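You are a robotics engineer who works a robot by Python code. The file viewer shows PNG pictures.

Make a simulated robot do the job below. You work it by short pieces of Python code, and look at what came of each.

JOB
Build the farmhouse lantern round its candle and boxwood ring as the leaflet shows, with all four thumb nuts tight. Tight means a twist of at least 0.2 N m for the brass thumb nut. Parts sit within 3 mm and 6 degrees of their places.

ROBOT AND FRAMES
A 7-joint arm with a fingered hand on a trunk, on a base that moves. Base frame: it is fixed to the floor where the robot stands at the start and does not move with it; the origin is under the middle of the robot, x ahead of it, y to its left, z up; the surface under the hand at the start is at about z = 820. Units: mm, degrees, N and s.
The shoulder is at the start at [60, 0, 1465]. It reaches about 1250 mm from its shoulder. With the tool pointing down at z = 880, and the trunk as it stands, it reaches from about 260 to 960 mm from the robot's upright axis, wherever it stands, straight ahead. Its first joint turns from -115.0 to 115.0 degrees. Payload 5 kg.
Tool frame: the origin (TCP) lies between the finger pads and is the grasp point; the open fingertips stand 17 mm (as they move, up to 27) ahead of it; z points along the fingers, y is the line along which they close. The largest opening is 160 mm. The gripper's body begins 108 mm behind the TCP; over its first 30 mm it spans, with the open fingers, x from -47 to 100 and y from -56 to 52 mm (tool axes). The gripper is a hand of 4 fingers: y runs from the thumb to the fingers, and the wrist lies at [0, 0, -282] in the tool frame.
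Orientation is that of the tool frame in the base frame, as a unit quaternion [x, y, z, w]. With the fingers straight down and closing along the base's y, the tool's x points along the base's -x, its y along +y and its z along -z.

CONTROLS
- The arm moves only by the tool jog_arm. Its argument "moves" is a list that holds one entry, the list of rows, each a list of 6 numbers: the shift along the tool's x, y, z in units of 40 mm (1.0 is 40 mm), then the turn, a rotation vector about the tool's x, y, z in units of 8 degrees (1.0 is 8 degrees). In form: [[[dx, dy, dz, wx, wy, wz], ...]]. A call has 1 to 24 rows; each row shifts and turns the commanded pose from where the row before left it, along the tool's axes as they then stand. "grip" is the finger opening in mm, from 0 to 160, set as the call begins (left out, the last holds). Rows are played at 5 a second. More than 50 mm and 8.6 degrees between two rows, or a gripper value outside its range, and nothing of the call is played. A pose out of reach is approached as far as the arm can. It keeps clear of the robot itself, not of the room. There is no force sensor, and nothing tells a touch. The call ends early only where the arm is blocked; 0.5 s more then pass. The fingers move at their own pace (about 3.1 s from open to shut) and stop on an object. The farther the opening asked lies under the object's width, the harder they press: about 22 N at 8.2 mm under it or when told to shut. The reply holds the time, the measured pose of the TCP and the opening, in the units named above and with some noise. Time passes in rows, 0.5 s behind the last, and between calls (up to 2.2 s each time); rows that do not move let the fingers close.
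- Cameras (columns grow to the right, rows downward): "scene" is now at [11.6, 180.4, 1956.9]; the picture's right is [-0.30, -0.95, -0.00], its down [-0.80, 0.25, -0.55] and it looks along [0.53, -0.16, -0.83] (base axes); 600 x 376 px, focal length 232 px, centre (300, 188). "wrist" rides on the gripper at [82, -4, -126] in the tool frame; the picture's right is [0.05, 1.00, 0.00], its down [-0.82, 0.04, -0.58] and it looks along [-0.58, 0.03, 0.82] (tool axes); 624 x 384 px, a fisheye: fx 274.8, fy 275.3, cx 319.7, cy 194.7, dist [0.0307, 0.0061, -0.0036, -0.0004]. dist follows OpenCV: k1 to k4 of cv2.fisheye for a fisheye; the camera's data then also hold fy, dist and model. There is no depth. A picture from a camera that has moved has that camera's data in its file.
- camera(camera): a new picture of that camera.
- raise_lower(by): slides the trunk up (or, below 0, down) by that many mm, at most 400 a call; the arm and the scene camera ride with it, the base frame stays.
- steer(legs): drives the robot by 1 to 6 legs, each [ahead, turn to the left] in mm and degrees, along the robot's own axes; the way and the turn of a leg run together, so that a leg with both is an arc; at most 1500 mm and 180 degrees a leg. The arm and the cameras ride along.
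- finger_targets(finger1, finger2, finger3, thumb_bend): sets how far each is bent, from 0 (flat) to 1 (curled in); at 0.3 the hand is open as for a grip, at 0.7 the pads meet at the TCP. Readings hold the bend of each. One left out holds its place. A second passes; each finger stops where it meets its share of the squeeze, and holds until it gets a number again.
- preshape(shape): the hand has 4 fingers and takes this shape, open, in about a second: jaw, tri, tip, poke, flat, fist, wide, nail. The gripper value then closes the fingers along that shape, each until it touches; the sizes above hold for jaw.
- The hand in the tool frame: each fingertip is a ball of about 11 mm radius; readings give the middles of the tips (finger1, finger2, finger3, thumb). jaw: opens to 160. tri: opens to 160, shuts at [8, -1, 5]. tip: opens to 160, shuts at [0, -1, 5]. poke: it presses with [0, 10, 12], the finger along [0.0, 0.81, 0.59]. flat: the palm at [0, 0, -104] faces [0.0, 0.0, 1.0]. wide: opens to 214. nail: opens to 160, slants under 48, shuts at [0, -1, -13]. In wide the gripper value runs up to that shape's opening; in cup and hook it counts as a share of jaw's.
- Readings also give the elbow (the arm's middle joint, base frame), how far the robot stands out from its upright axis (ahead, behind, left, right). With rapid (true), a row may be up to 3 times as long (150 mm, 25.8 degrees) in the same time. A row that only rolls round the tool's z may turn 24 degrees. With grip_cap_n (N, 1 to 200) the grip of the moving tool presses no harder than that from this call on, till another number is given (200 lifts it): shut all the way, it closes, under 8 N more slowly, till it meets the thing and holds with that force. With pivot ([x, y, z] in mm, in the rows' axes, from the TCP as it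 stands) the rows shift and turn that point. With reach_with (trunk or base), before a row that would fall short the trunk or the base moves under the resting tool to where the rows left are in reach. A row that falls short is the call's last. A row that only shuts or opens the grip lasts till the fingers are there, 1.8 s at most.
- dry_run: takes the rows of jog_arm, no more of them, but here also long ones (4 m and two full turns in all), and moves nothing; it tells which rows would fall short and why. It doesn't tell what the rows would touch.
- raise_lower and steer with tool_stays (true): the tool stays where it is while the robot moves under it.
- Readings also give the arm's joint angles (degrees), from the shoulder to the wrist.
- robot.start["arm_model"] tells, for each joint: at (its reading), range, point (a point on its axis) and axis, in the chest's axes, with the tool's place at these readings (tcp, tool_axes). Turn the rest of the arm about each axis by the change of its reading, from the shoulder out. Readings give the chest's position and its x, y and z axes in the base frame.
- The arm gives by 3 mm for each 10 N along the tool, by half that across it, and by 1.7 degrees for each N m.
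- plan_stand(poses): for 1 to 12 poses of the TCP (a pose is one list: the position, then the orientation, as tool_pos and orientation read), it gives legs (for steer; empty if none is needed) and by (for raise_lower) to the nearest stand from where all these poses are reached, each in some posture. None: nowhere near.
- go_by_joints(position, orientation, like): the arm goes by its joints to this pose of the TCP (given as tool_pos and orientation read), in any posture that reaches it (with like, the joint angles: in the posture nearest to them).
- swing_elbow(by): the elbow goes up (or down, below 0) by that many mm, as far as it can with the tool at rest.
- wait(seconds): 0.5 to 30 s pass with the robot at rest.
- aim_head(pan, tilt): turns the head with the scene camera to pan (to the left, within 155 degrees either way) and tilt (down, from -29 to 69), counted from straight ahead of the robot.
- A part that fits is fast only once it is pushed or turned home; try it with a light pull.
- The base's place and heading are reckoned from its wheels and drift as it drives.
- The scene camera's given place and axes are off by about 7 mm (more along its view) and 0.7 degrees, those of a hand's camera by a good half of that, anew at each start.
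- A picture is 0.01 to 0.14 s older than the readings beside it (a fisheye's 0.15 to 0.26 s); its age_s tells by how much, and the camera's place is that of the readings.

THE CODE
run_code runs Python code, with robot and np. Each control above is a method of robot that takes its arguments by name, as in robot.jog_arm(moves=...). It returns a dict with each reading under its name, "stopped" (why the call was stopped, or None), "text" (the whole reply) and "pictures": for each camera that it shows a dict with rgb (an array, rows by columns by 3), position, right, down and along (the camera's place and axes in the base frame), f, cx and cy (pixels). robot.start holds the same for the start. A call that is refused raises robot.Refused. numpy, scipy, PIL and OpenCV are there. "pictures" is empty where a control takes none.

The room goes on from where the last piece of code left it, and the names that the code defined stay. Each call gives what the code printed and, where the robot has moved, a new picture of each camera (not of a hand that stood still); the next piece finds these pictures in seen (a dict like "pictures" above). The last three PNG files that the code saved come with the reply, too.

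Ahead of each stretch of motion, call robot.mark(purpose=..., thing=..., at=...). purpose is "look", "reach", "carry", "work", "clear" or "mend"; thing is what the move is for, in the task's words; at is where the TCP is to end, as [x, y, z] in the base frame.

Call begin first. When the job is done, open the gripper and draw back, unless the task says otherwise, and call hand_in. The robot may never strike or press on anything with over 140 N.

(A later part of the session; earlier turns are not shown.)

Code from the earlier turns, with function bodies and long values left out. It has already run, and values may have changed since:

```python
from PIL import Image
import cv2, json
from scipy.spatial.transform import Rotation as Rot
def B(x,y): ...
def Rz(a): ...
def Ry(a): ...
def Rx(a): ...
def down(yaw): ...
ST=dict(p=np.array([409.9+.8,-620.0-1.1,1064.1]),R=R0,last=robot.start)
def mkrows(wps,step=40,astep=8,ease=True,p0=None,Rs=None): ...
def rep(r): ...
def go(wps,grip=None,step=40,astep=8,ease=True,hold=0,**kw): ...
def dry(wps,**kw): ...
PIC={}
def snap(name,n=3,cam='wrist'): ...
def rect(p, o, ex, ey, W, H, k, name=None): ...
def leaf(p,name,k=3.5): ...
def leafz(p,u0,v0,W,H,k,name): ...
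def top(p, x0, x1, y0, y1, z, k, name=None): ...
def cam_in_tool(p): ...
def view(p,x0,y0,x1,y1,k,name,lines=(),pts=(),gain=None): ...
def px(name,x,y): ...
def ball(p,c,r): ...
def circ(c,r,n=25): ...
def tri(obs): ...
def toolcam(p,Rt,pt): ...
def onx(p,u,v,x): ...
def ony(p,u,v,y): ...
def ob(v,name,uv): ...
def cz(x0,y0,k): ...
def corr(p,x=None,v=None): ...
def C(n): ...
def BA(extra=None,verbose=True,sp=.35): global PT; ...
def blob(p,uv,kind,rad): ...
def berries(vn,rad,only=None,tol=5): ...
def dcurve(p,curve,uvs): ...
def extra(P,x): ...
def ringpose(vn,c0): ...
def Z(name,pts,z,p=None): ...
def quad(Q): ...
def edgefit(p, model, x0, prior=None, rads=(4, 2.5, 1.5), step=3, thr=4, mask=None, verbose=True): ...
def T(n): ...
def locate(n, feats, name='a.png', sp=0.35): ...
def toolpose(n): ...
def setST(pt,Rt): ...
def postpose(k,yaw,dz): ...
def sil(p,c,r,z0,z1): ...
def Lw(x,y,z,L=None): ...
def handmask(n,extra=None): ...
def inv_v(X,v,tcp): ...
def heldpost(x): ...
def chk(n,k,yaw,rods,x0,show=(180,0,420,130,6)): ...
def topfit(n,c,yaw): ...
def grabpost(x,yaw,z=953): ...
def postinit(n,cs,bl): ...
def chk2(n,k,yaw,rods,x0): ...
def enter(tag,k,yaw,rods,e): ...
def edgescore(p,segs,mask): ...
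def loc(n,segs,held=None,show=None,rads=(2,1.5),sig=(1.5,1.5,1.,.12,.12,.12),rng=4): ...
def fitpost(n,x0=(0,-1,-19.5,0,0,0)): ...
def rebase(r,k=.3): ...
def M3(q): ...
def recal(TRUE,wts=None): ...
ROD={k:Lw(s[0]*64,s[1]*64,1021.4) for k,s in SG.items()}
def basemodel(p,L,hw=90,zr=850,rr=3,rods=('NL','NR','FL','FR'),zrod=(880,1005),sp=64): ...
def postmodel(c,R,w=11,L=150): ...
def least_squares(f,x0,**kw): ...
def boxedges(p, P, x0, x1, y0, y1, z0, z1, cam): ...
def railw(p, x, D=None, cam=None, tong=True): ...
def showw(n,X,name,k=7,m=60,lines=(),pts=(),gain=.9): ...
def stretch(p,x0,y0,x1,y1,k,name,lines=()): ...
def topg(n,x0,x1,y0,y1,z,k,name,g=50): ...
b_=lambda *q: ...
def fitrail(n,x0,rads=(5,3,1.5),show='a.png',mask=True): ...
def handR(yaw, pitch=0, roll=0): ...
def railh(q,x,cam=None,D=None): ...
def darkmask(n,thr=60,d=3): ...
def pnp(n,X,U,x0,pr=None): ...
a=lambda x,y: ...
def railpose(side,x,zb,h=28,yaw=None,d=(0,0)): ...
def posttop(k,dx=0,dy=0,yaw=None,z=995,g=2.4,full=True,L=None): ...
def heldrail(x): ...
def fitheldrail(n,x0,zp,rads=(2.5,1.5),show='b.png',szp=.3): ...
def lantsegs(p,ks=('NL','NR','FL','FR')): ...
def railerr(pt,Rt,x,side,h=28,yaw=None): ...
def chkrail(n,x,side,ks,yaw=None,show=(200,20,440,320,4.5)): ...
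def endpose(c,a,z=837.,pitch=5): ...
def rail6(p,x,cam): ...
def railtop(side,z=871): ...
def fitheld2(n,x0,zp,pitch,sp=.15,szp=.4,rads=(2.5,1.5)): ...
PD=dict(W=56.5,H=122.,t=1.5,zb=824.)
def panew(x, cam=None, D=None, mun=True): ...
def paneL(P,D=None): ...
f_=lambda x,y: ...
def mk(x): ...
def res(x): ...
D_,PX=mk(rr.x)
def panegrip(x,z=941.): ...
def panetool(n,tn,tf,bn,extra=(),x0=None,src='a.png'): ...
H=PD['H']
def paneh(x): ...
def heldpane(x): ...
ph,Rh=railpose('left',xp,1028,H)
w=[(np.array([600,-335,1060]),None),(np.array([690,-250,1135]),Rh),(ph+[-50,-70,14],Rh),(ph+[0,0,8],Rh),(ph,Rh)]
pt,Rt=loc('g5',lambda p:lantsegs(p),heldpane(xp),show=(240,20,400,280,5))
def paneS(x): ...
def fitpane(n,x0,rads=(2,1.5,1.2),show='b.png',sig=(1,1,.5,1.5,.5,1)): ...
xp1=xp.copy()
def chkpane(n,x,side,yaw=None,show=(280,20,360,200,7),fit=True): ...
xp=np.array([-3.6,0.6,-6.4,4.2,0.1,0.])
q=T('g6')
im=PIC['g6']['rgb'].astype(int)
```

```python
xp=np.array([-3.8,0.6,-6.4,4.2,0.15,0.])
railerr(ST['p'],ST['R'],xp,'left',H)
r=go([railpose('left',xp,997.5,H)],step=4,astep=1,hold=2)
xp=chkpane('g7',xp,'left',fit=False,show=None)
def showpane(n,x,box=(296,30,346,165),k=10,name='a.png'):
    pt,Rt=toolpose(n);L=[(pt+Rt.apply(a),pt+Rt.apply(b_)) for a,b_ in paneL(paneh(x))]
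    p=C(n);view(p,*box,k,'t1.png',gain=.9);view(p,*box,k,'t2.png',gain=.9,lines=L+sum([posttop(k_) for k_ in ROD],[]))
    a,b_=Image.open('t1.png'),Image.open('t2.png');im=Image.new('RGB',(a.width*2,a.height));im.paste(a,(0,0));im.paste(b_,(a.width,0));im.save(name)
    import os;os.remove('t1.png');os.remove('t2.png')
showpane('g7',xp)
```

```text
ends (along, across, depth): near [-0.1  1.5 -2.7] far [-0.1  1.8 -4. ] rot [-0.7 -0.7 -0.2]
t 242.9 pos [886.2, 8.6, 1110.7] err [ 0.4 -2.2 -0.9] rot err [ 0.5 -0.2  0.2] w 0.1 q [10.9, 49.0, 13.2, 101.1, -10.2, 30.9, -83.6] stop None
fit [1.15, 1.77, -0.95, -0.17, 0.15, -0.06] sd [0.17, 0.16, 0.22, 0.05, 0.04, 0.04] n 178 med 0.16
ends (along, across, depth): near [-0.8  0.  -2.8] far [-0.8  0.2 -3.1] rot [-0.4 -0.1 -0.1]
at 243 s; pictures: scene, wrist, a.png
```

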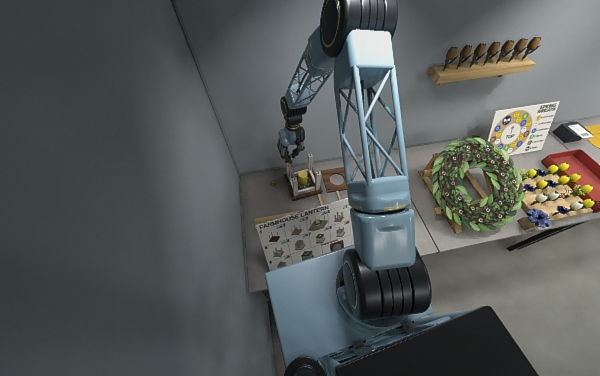

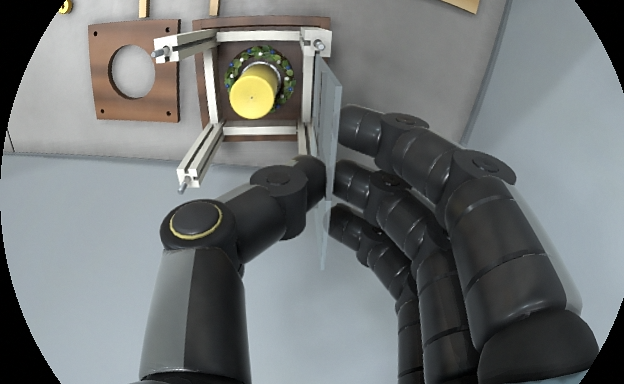

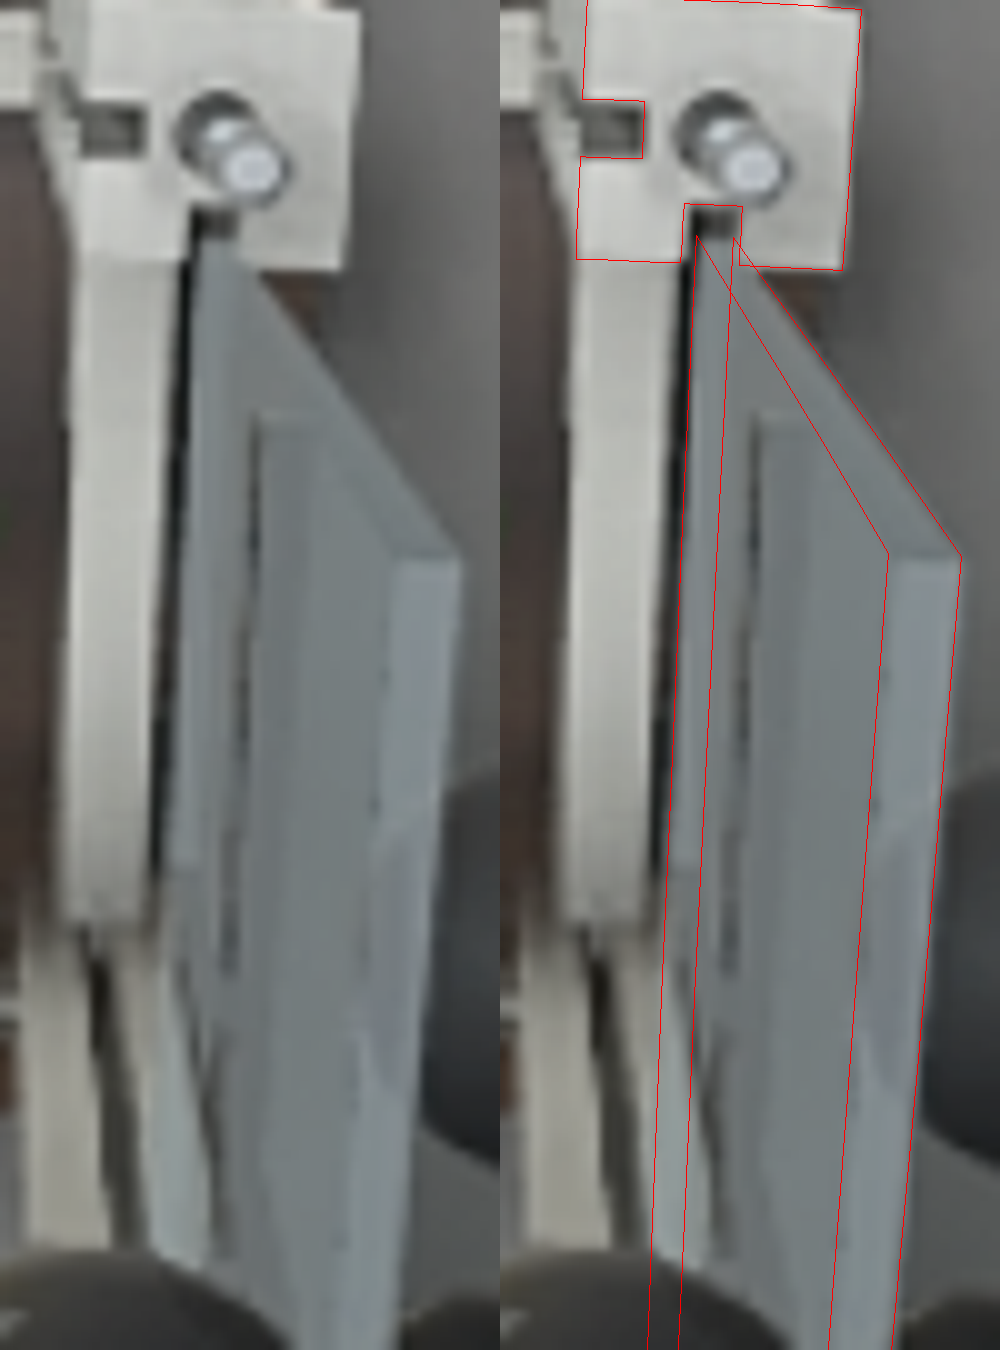

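```python
r=go([railpose('left',xp,989,H)],step=4,astep=1,hold=1)
xp=chkpane('g8',xp,'left',fit=False,show=None);showpane('g8',xp,box=(290,30,350,280),k=5.4)
```

```text
t 244.0 pos [884.9, 9.9, 1102.0] err [-0.9 -0.9 -1.1] rot err [0.  0.1 0.2] w 0.1 q [10.2, 49.8, 12.6, 100.8, -10.6, 30.5, -83.0] stop None
fit [1.65, 1.12, -0.05, -0.16, 0.04, -0.05] sd [0.15, 0.15, 0.19, 0.05, 0.04, 0.04] n 183 med 0.18
ends (along, across, depth): near [-0.7  0.1  5.4] far [-0.7  0.3  5.4] rot [ 0.1  0.  -0.1]
at 244 s; pictures: scene, wrist, a.png
```

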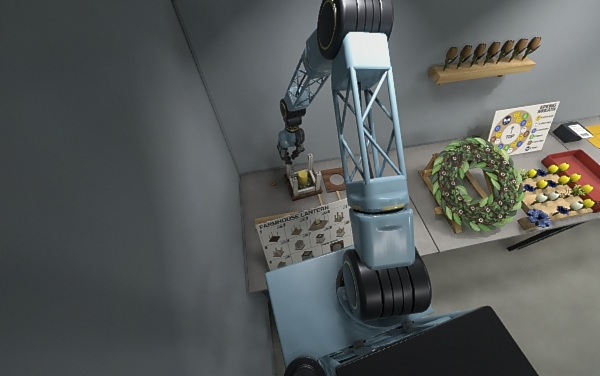

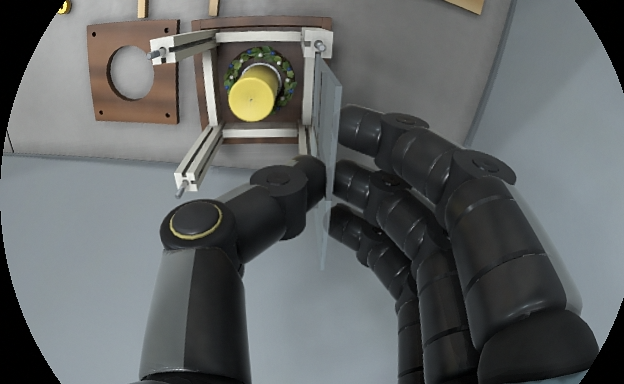

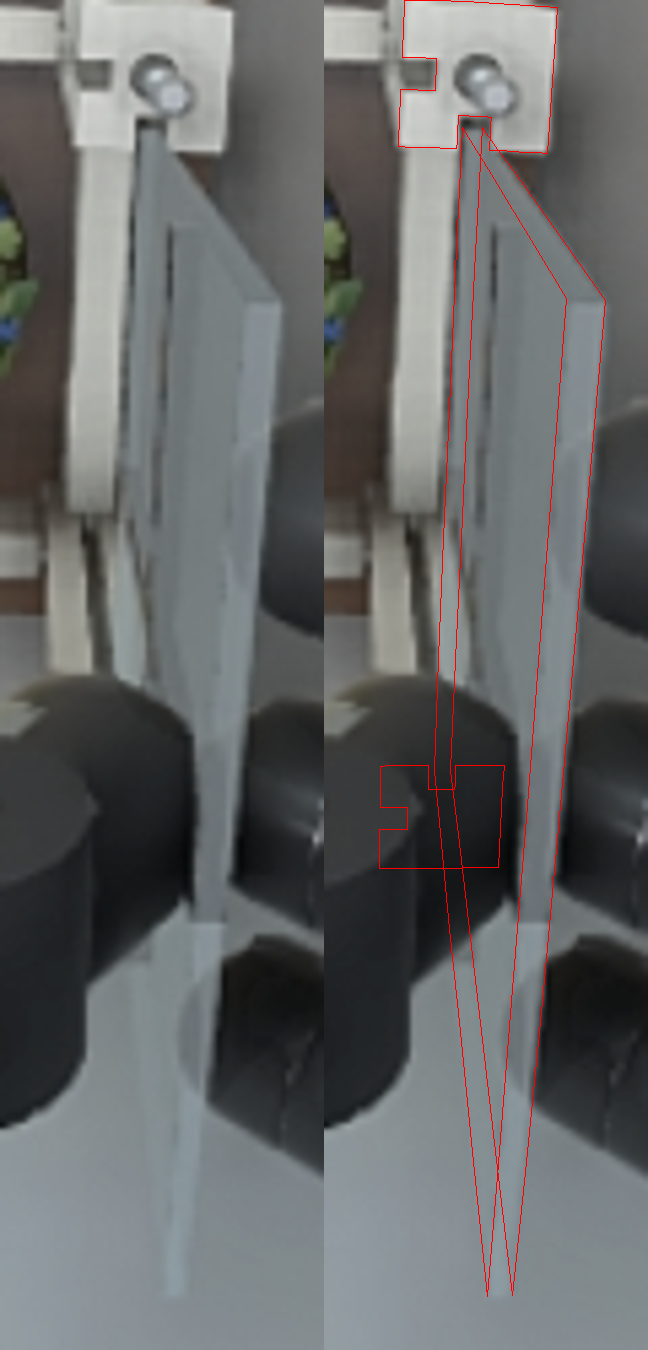

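```python
r=go([railpose('left',xp,872.5,H)],step=16,hold=1)
xp=chkpane('g9',xp,'left',fit=False,show=None);showpane('g9',xp,box=(280,20,380,300),k=4.6)
```

```text
t 246.4 pos [883.8, 10.4, 986.6] err [-2.  -0.4  0. ] rot err [-0.1  0.2 -0.4] w 0.1 q [8.7, 60.9, 10.5, 96.9, -12.5, 23.3, -81.6] stop None
fit [1.2, 0.61, 0.79, -0.13, 0.26, 0.07] sd [0.06, 0.05, 0.07, 0.03, 0.03, 0.03] n 242 med 0.18
ends (along, across, depth): near [  1.6  -0.5 121.2] far [  1.6  -1.  121.6] rot [0.1 0.2 0.3]
at 246 s; pictures: scene, wrist, a.png
```

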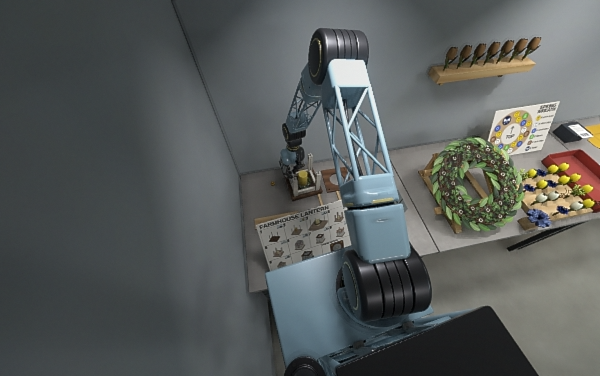

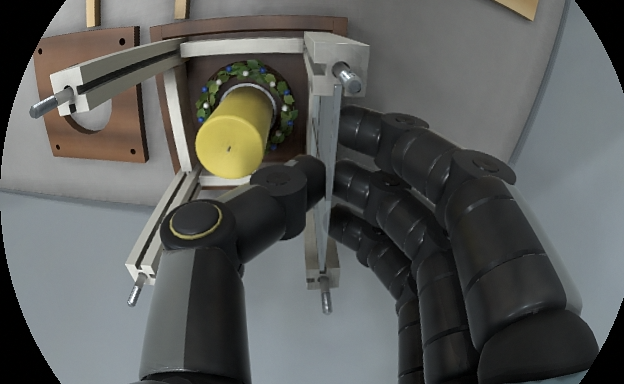

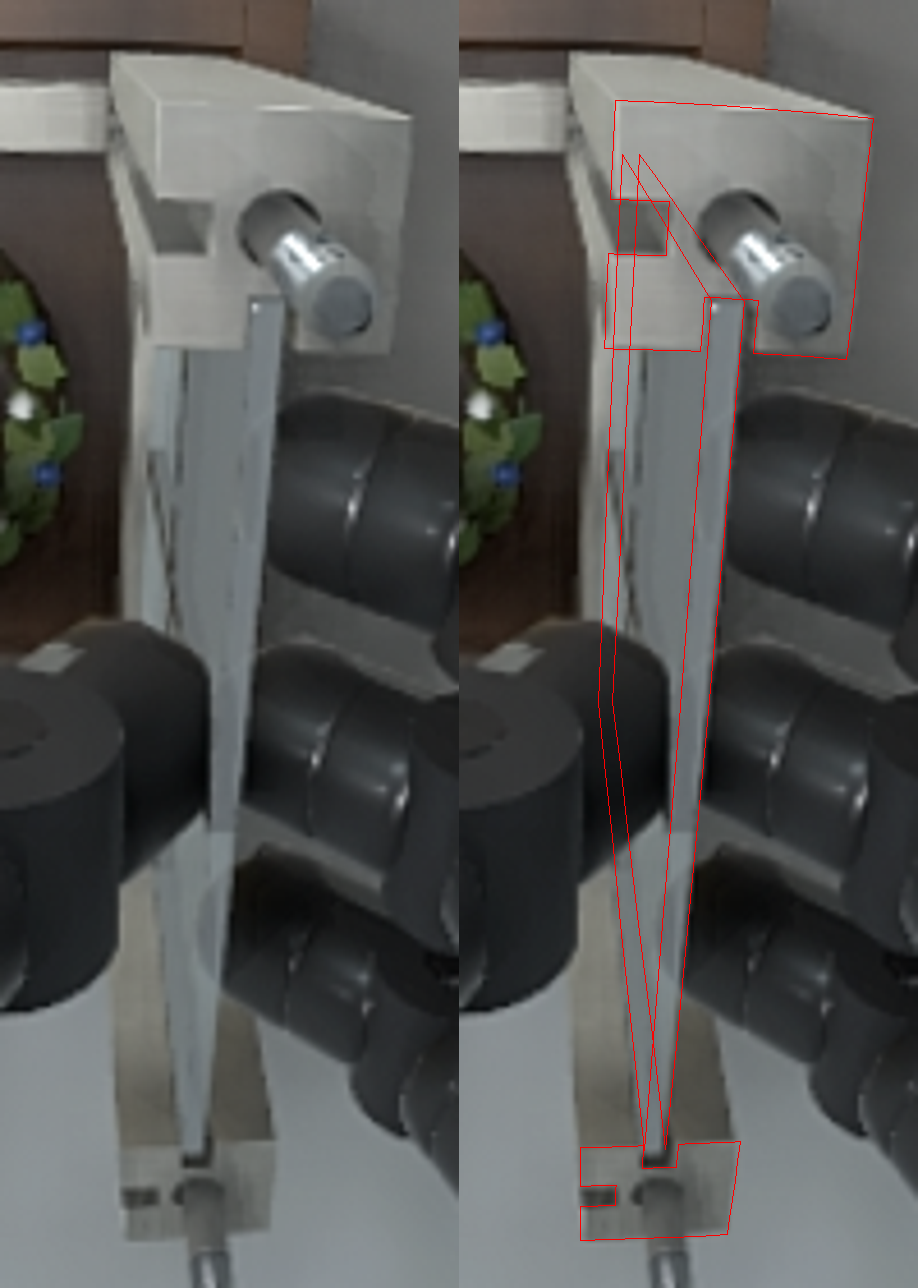

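```python
robot.mark(purpose='clear',thing='glass pane (first)',at=[886.,10.,1050.])
p0=ST['p'].copy()
r=go([(p0+[0.8,0.3,-1.5],None)],grip=20,hold=2)
snap('g10',4);view(C('g10'),280,20,380,300,4.6,'b.png',gain=.9)
pg,Rg=panegrip(PX[1])
robot.mark(purpose='reach',thing='glass pane (second)',at=list(map(float,pg)))
w=[(p0+[0,0,45],None),(p0+[-6,-8,68],down(0)),(np.array([780,-240,1056]),down(-4)),(pg+[45,20,60],Rg),(pg+[0,0,32],Rg)]
r=go(w,step=46,hold=1)
snap('h1',6);view(C('h1'),150,30,400,260,4.5,'a.png',gain=.9,lines=sum([paneL(panew(x)) for x in PX[1:]],[]))
```

```text
t 247.4 pos [885.7, 10.1, 984.9] err [ 0.2 -0.5 -1.3] rot err [ 0.1 -0.1 -0.2] w 12.1 q [8.7, 61.1, 10.5, 96.7, -12.5, 23.3, -81.6] stop None
t 251.1 pos [582.9, -387.3, 971.2] err [-0.6 -0.2 -1.8] rot err [ 0.5 -0.1  0.1] w 20.8 q [49.9, 56.6, 4.2, 116.7, -24.5, 7.6, -107.7] stop None
at 251 s; pictures: scene, wrist, b.png, a.png
```

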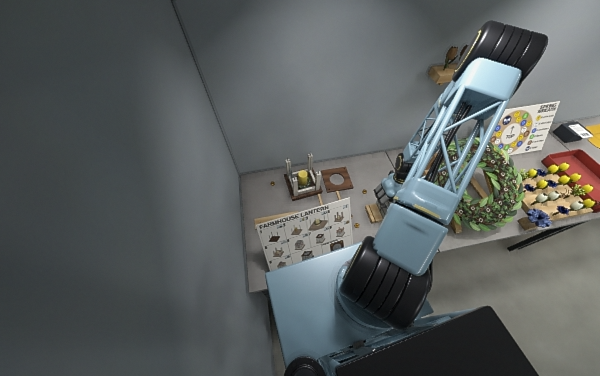

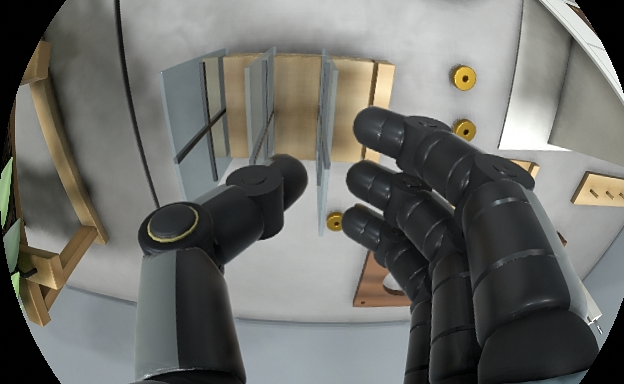

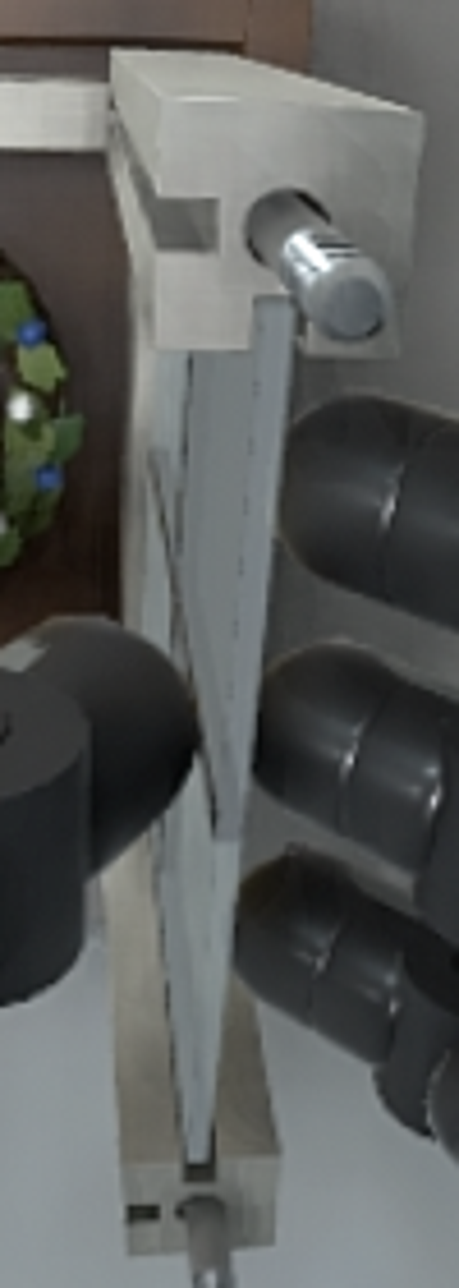

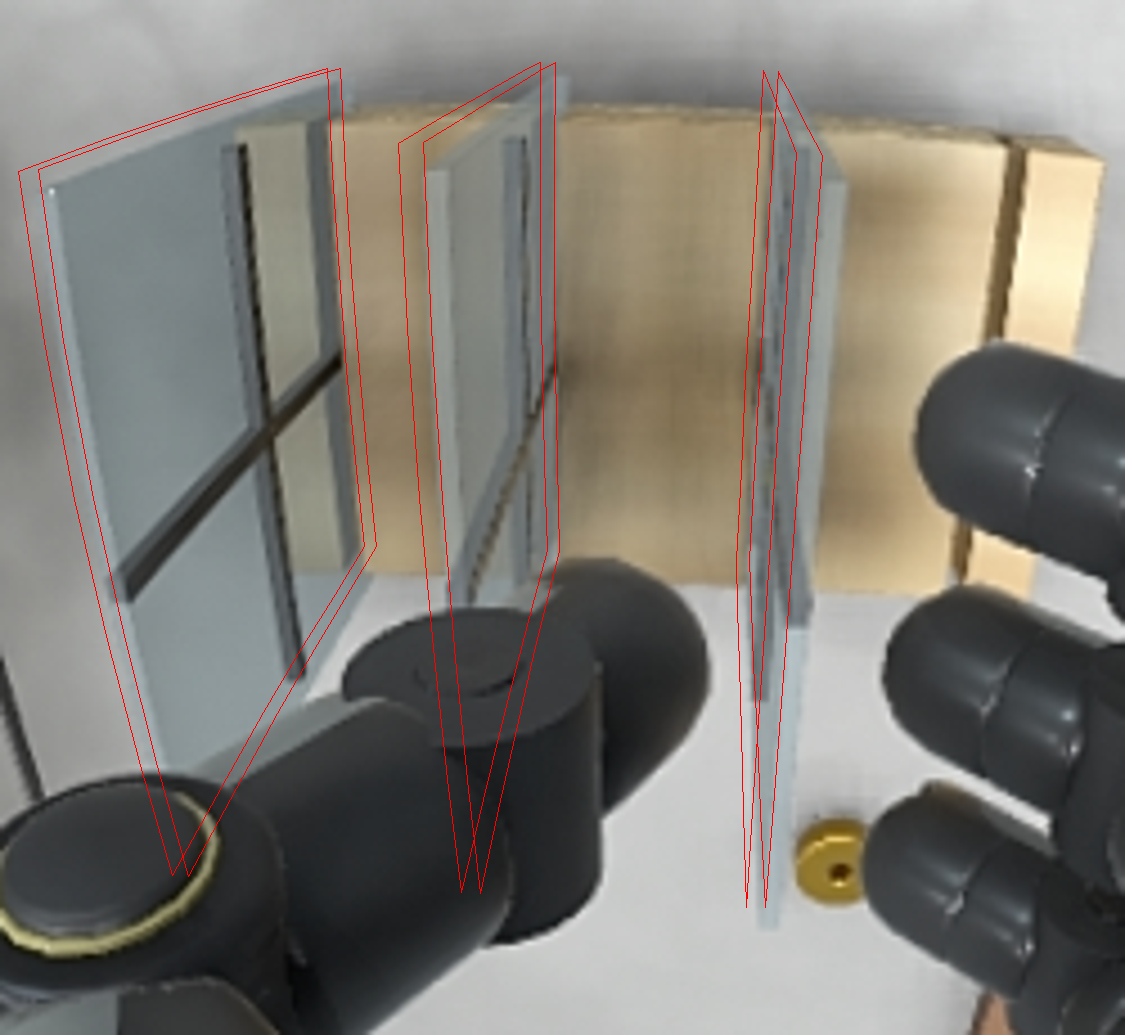

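```python
def takepane(n,picks,nn,label):
    x=panetool(n,*picks,x0=np.array([0,0,27,0,0,0.]))
    # pane top centre in commanded frame
    c=ST['p']+ST['R'].apply(x[:3]);Rp=ST['R']*Rot.from_rotvec([0,0,x[5]],degrees=True)
    yaw=np.degrees(np.arctan2(*(-Rp.apply([1,0,0]))[[1,0]]));Rg=down(yaw)
    pg=c-Rg.apply([0,-0.5,-5.5]);print('top',c,'yaw',yaw,'pg',pg)
    robot.mark(purpose='reach',thing=label,at=list(map(float,pg)))
    go([(pg,Rg)],step=14,grip=17)
    snap(nn+'a',2)
    r=robot.jog_arm(moves=[[[0.]*6]*7],grip=0);rep(r);print(r['fingertips'])
    return pg
pg=takepane('h1',[(834,179),(769,929),(785,85)],'h2','glass pane (second)')
robot.mark(purpose='carry',thing='glass pane (second) to the far side',at=[953.5,-53.,987.])
r=go([(pg+[0,0,50],None)],step=14,hold=1)
snap('h3',6);view(T('h3'),260,30,400,290,5,'a.png',gain=.9)
```

```text
pnp [-2.   0.3 22.9  1.4  0.1  0.6] res 5.027800398238469e-11
top [ 585.5 -387.   950.1] yaw -6.481117262840283 pg [ 585.5 -386.5  944.6]
t 252.1 pos [583.8, -386.5, 941.0] err [-1.7  0.  -3.6] rot err [ 0.6 -0.1 -0.2] w 16.6 q [49.2, 60.1, 3.4, 114.7, -24.4, 6.2, -106.6] stop None
t 254.5 pos [583.9, -386.5, 941.2] err [-1.6  0.  -3.4] rot err [ 0.6 -0.1 -0.2] w 0.0 q [49.2, 60.0, 3.5, 114.7, -24.4, 6.2, -106.6] stop None
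[[29.9, 8.8, 6.4], [0.2, 8.4, 6.0], [-30.0, 9.2, 5.9], [0.5, -12.4, 4.3]]
t 256.0 pos [583.2, -386.3, 991.5] err [-2.3  0.2 -3.1] rot err [ 0.5 -0.1 -0.2] w 0.0 q [50.7, 54.2, 5.3, 117.6, -24.8, 9.4, -106.6] stop None
at 256 s; pictures: scene, wrist, a.png
```

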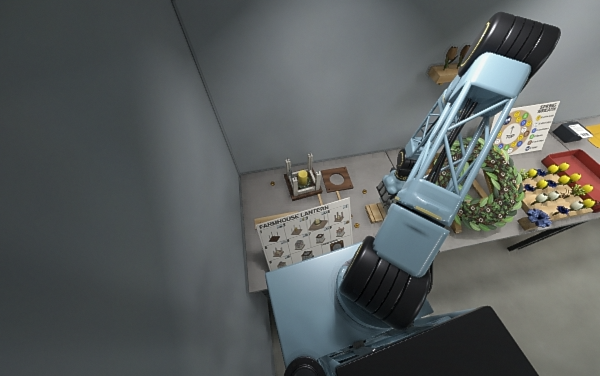

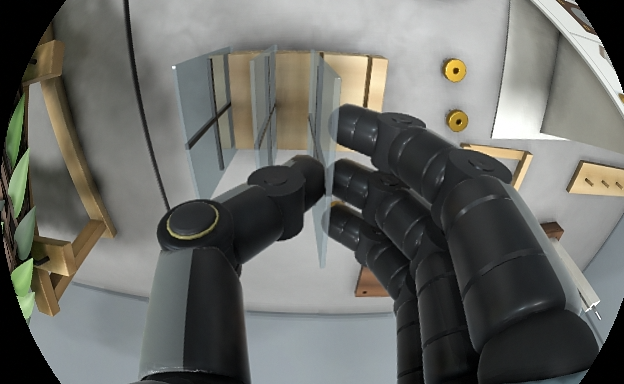

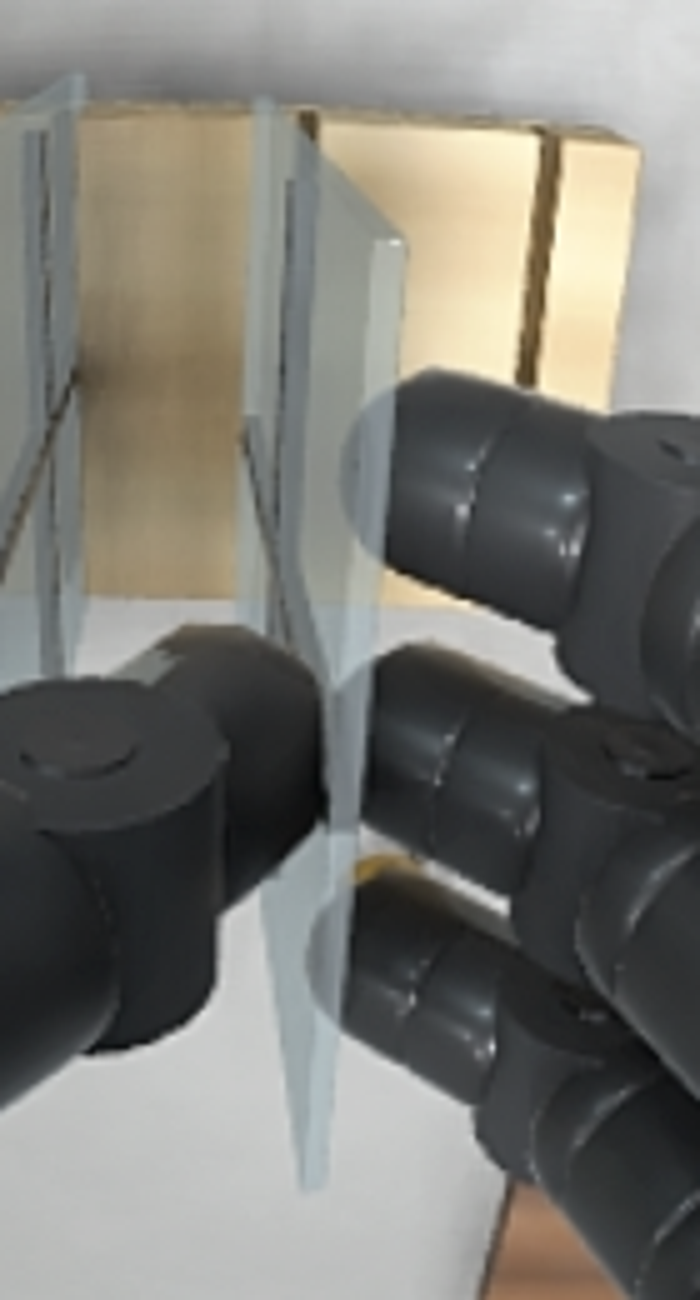

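```python
xp=panetool('h3',(390,238),(313,1190),(264,96),extra=[([0,0,H],(253,415))])
ph,Rh=railpose('far',xp,1028,H);print(ph);p0=ST['p'].copy()
w=[(p0+[4,6,80],None),(np.array([700,-310,1135]),handR(-30,0,-5)),(ph+[-60,-70,16],handR(-80,0,-6)),(ph+[-4,-4,8],Rh),(ph,Rh)]
r=go(w,step=40,hold=2)
xp=chkpane('h4',xp,'far',fit=False,show=None);showpane('h4',xp,box=(290,25,350,280),k=5.3)
```

```text
pnp [-0.2  0.2 -7.9  5.7  0.5 -0.2] res 0.8164209386305146
[ 954.1  -53.  1140.6]
t 259.9 pos [953.2, -53.5, 1139.9] err [-0.9 -0.5 -0.7] rot err [ 0.4 -0.2  0.1] w 0.0 q [-3.1, 49.4, -10.2, 94.3, 15.3, 31.6, -15.9] stop None
fit [1.82, 0.84, -1.01, -0.04, 0.13, 0.04] sd [0.25, 0.19, 0.31, 0.05, 0.06, 0.05] n 146 med 0.24
ends (along, across, depth): near [  0.2   0.1 -32.1] far [  0.3   0.6 -31.8] rot [-0.1  0.2 -0.3]
at 260 s; pictures: scene, wrist, a.png
```

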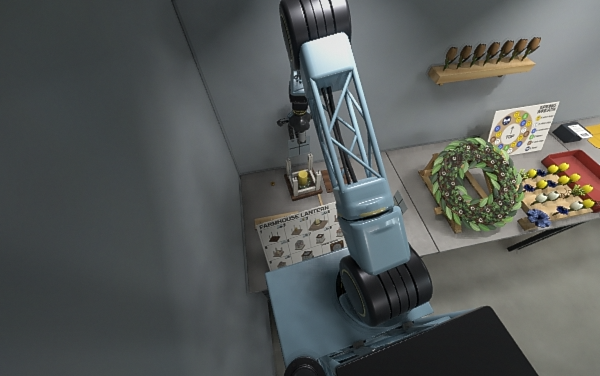

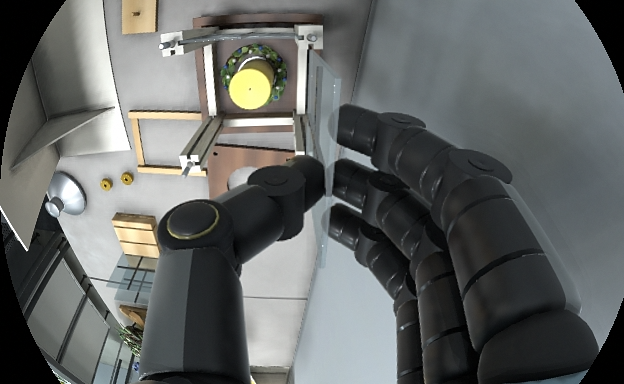

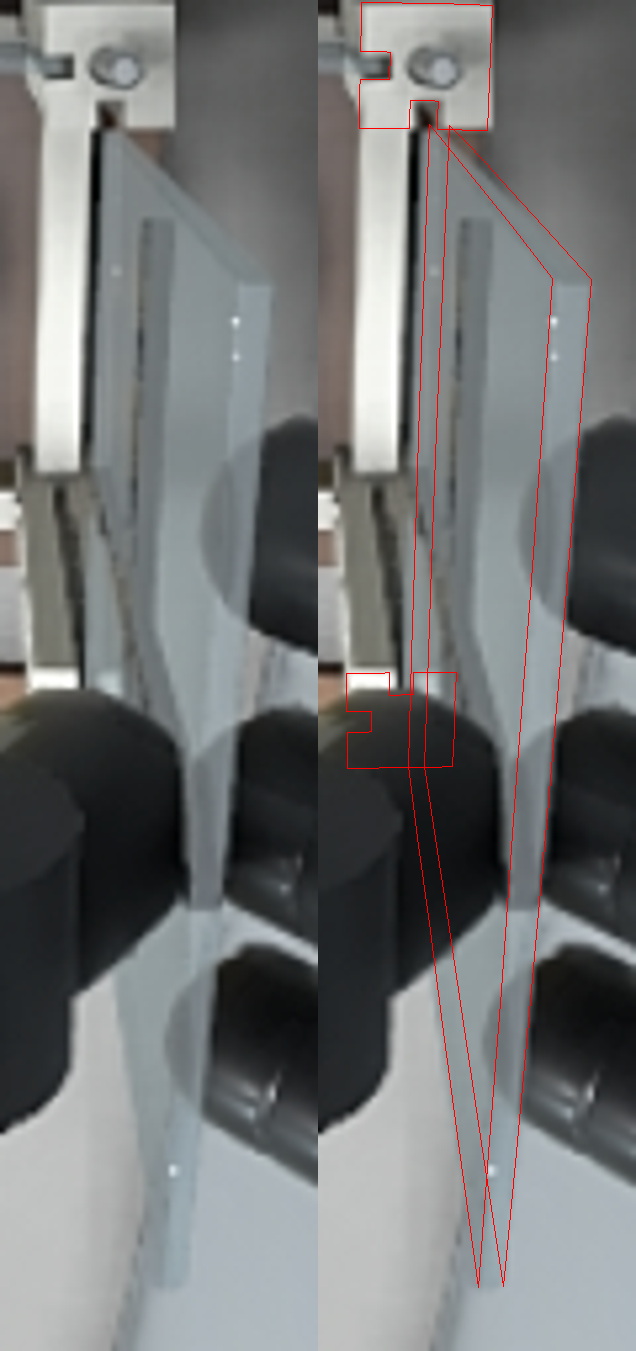

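```python
xp[3]=6.45;xp[1]=0.3
r=go([railpose('far',xp,1020,H,d=(.3,0)),railpose('far',xp,999,H,d=(.3,0))],step=10,hold=2)
xp=chkpane('h5',xp,'far',fit=False,show=None);showpane('h5',xp,box=(292,25,346,165),k=9.6)
```

```text
t 261.2 pos [953.0, -54.0, 1110.9] err [-1.4 -1.  -0.7] rot err [ 0.3 -0.  -0.2] w 0.0 q [-2.7, 51.6, -9.6, 94.3, 15.8, 28.9, -15.8] stop None
fit [0.62, 0.94, -1.16, -0.08, 0.12, 0.08] sd [0.18, 0.24, 0.25, 0.05, 0.05, 0.06] n 151 med 0.23
ends (along, across, depth): near [-0.3  0.2 -3.1] far [-0.3 -0.2 -3.2] rot [ 0.1 -0.1  0.2]
at 261 s; pictures: scene, wrist, a.png
```

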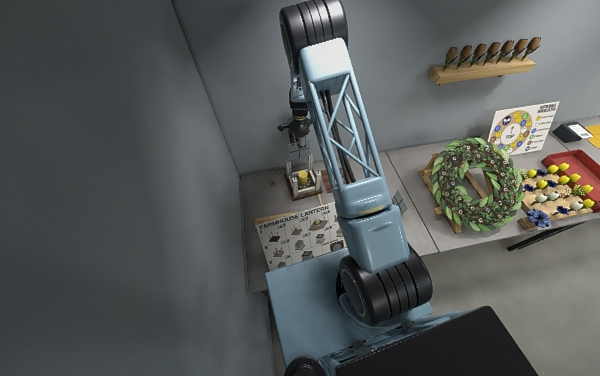

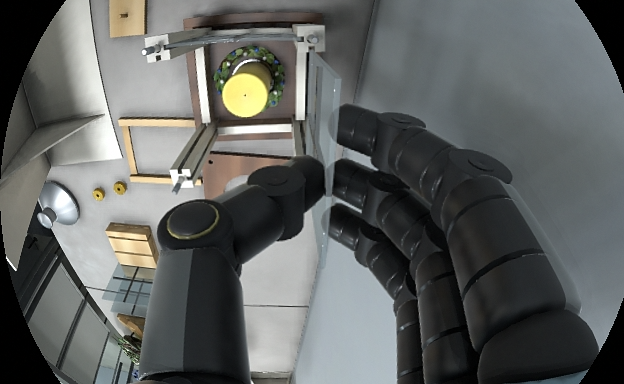

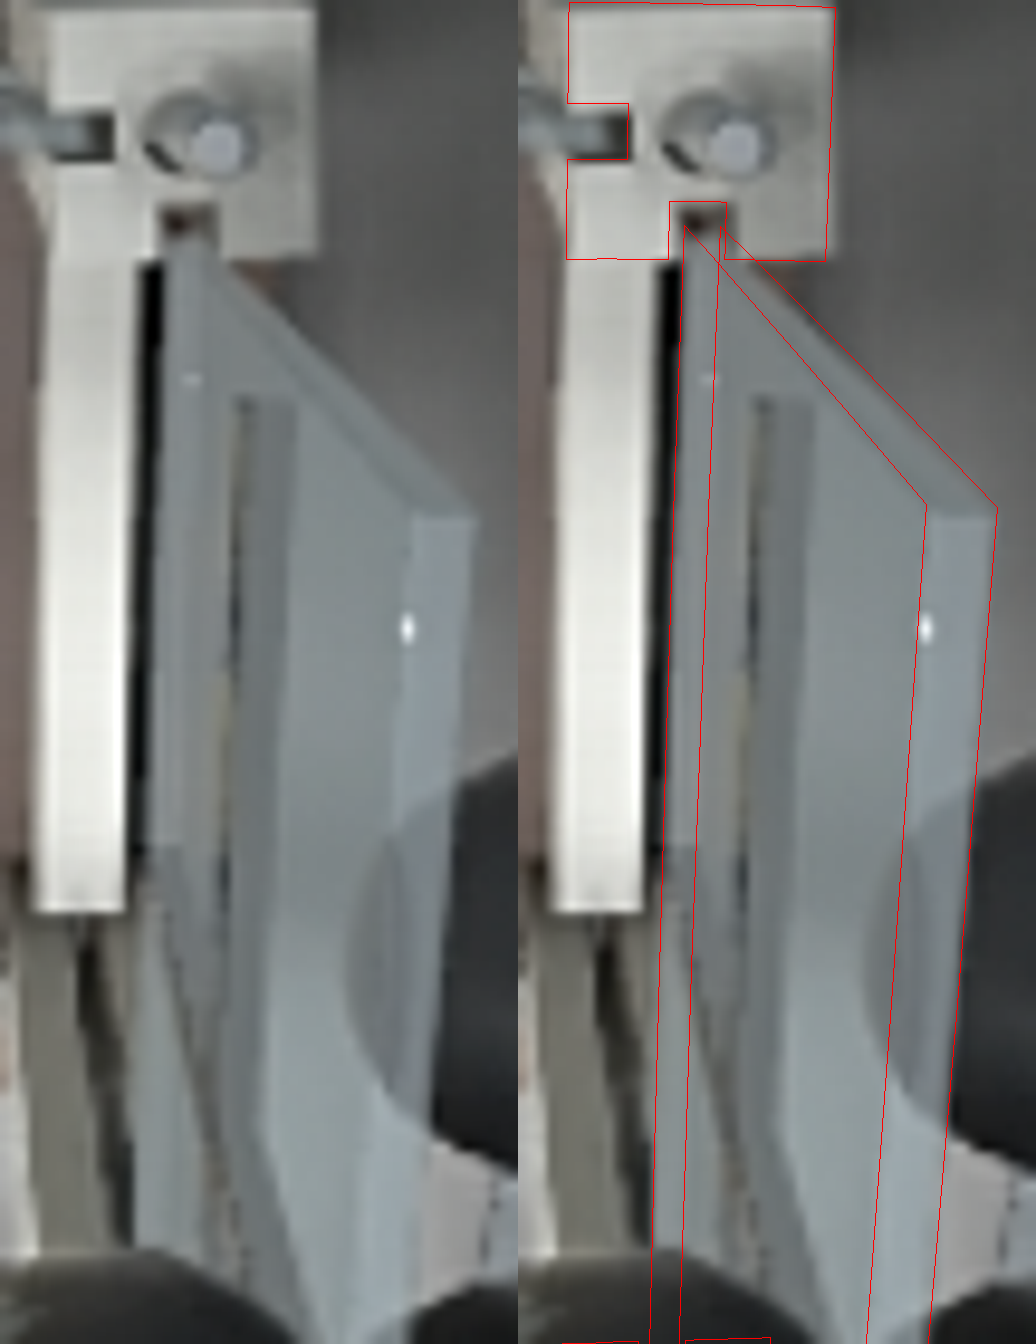

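```python
xp[0]=-0.6
r=go([railpose('far',xp,989,H,d=(.5,0))],step=4,astep=1,hold=1)
xp=chkpane('h6',xp,'far',fit=False,show=None);showpane('h6',xp,box=(290,25,350,280),k=5.3)
```

```text
t 262.4 pos [953.6, -53.4, 1101.3] err [-1.  -0.8 -0.3] rot err [ 0.3 -0.  -0.2] w 0.0 q [-2.5, 52.4, -9.4, 94.0, 15.9, 28.3, -15.9] stop None
fit [0.54, 0.93, 1.19, -0.04, 0.16, 0.08] sd [0.18, 0.2, 0.23, 0.05, 0.05, 0.05] n 156 med 0.23
ends (along, across, depth): near [-0.4  0.3  4.9] far [-0.4  0.   4.9] rot [ 0.1 -0.   0.1]
at 262 s; pictures: scene, wrist, a.png
```

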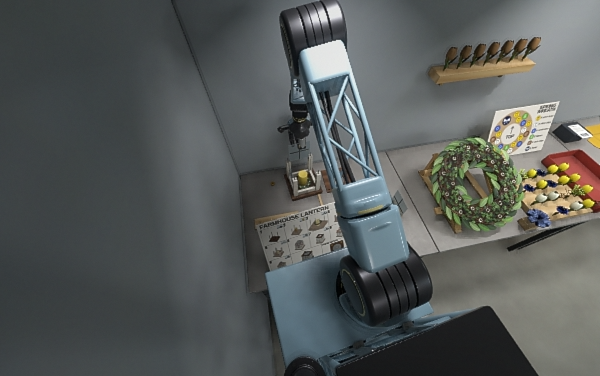

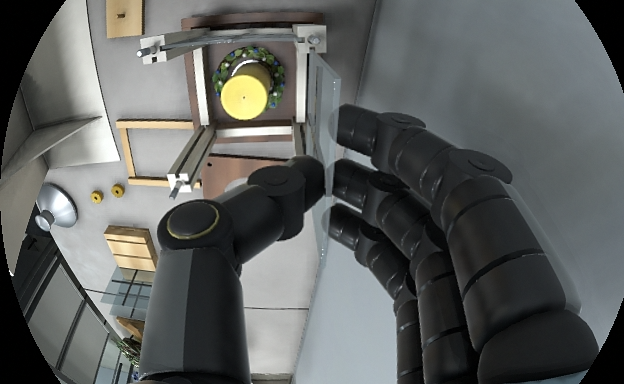

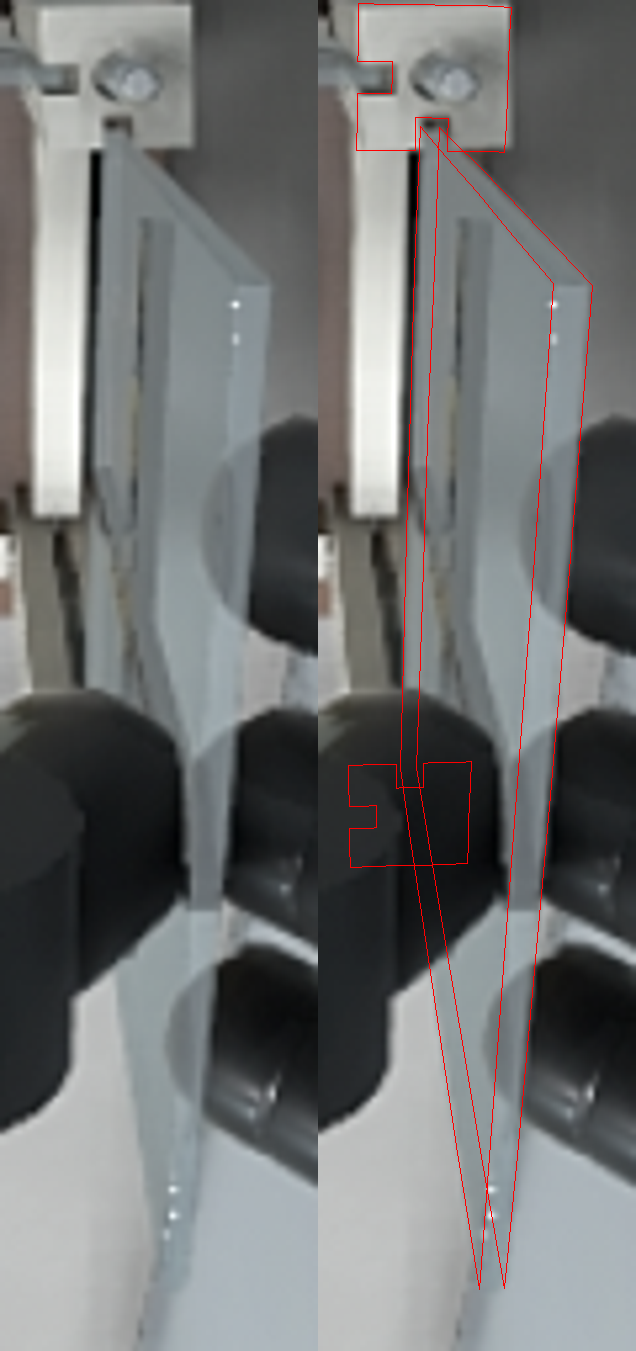

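```python
r=go([railpose('far',xp,872,H,d=(.5,0))],step=16,hold=1)
xp=chkpane('h7',xp,'far',fit=False,show=None);showpane('h7',xp,box=(280,20,380,300),k=4.6)
```

```text
t 264.8 pos [954.5, -54.0, 984.3] err [-0.1 -1.4 -0.3] rot err [-0.  -0.4 -0.3] w 0.0 q [-0.7, 63.2, -6.7, 90.0, 16.4, 21.0, -16.6] stop None
fit [0.4, 1.11, -0.33, -0.01, 0.13, 0.08] sd [0.07, 0.09, 0.08, 0.03, 0.03, 0.04] n 204 med 0.28
ends (along, across, depth): near [ -0.7   0.9 122.2] far [ -0.7   0.6 122. ] rot [-0.2 -0.1  0.2]
at 265 s; pictures: scene, wrist, a.png
```

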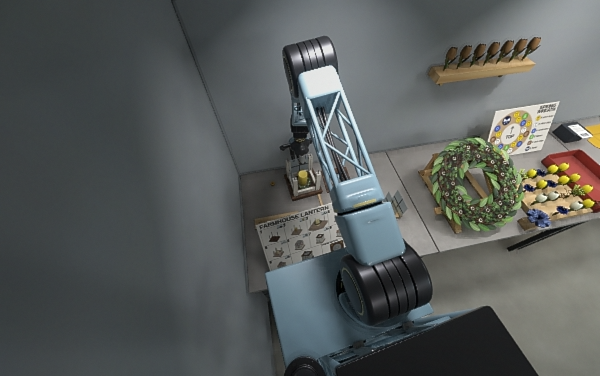

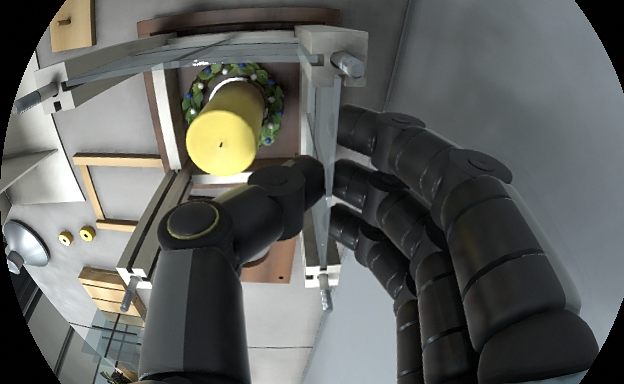

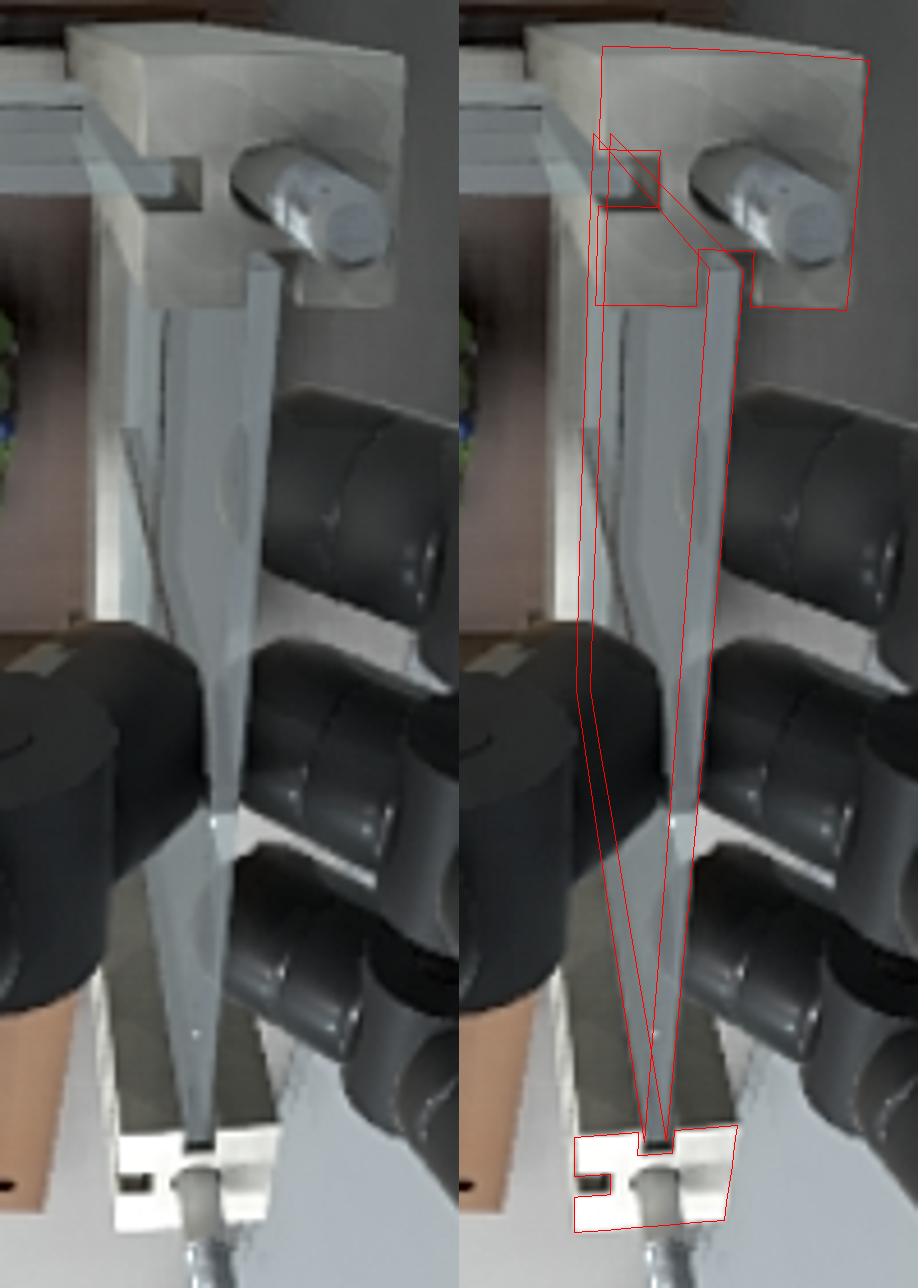

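```python
robot.mark(purpose='clear',thing='glass pane (second)',at=[954.,-53.,1050.])
p0=ST['p'].copy()
r=go([(p0+[0,0,-1],None)],grip=20,hold=3)
snap('h8',3);view(C('h8'),280,20,380,300,4.6,'b.png',gain=.9)
pg,Rg=panegrip(PX[2]);pg=pg+[2,1.5,2]
robot.mark(purpose='reach',thing='glass pane (third)',at=list(map(float,pg)))
w=[(p0+[0,0,45],None),(p0+[-8,-6,70],down(-88)),(np.array([790,-260,1056]),down(-45)),(pg+[45,30,58],down(-11)),(pg+[0,0,30],Rg)]
r=go(w,step=46,hold=1)
snap('i1',6);view(T('i1'),230,30,400,260,5,'a.png',gain=.9)
```

```text
t 266.0 pos [953.5, -52.5, 983.2] err [-1.   0.6 -1.3] rot err [ 0.1 -0.2 -0.1] w 19.6 q [-0.6, 63.4, -6.7, 89.9, 16.4, 20.8, -16.6] stop None
t 269.8 pos [579.6, -432.9, 967.6] err [-0.8 -2.1 -5.4] rot err [ 0.2 -0.1  0.4] w 20.2 q [56.2, 58.1, 7.6, 112.0, -31.3, 11.9, -106.0] stop None
at 270 s; pictures: scene, wrist, b.png, a.png
```

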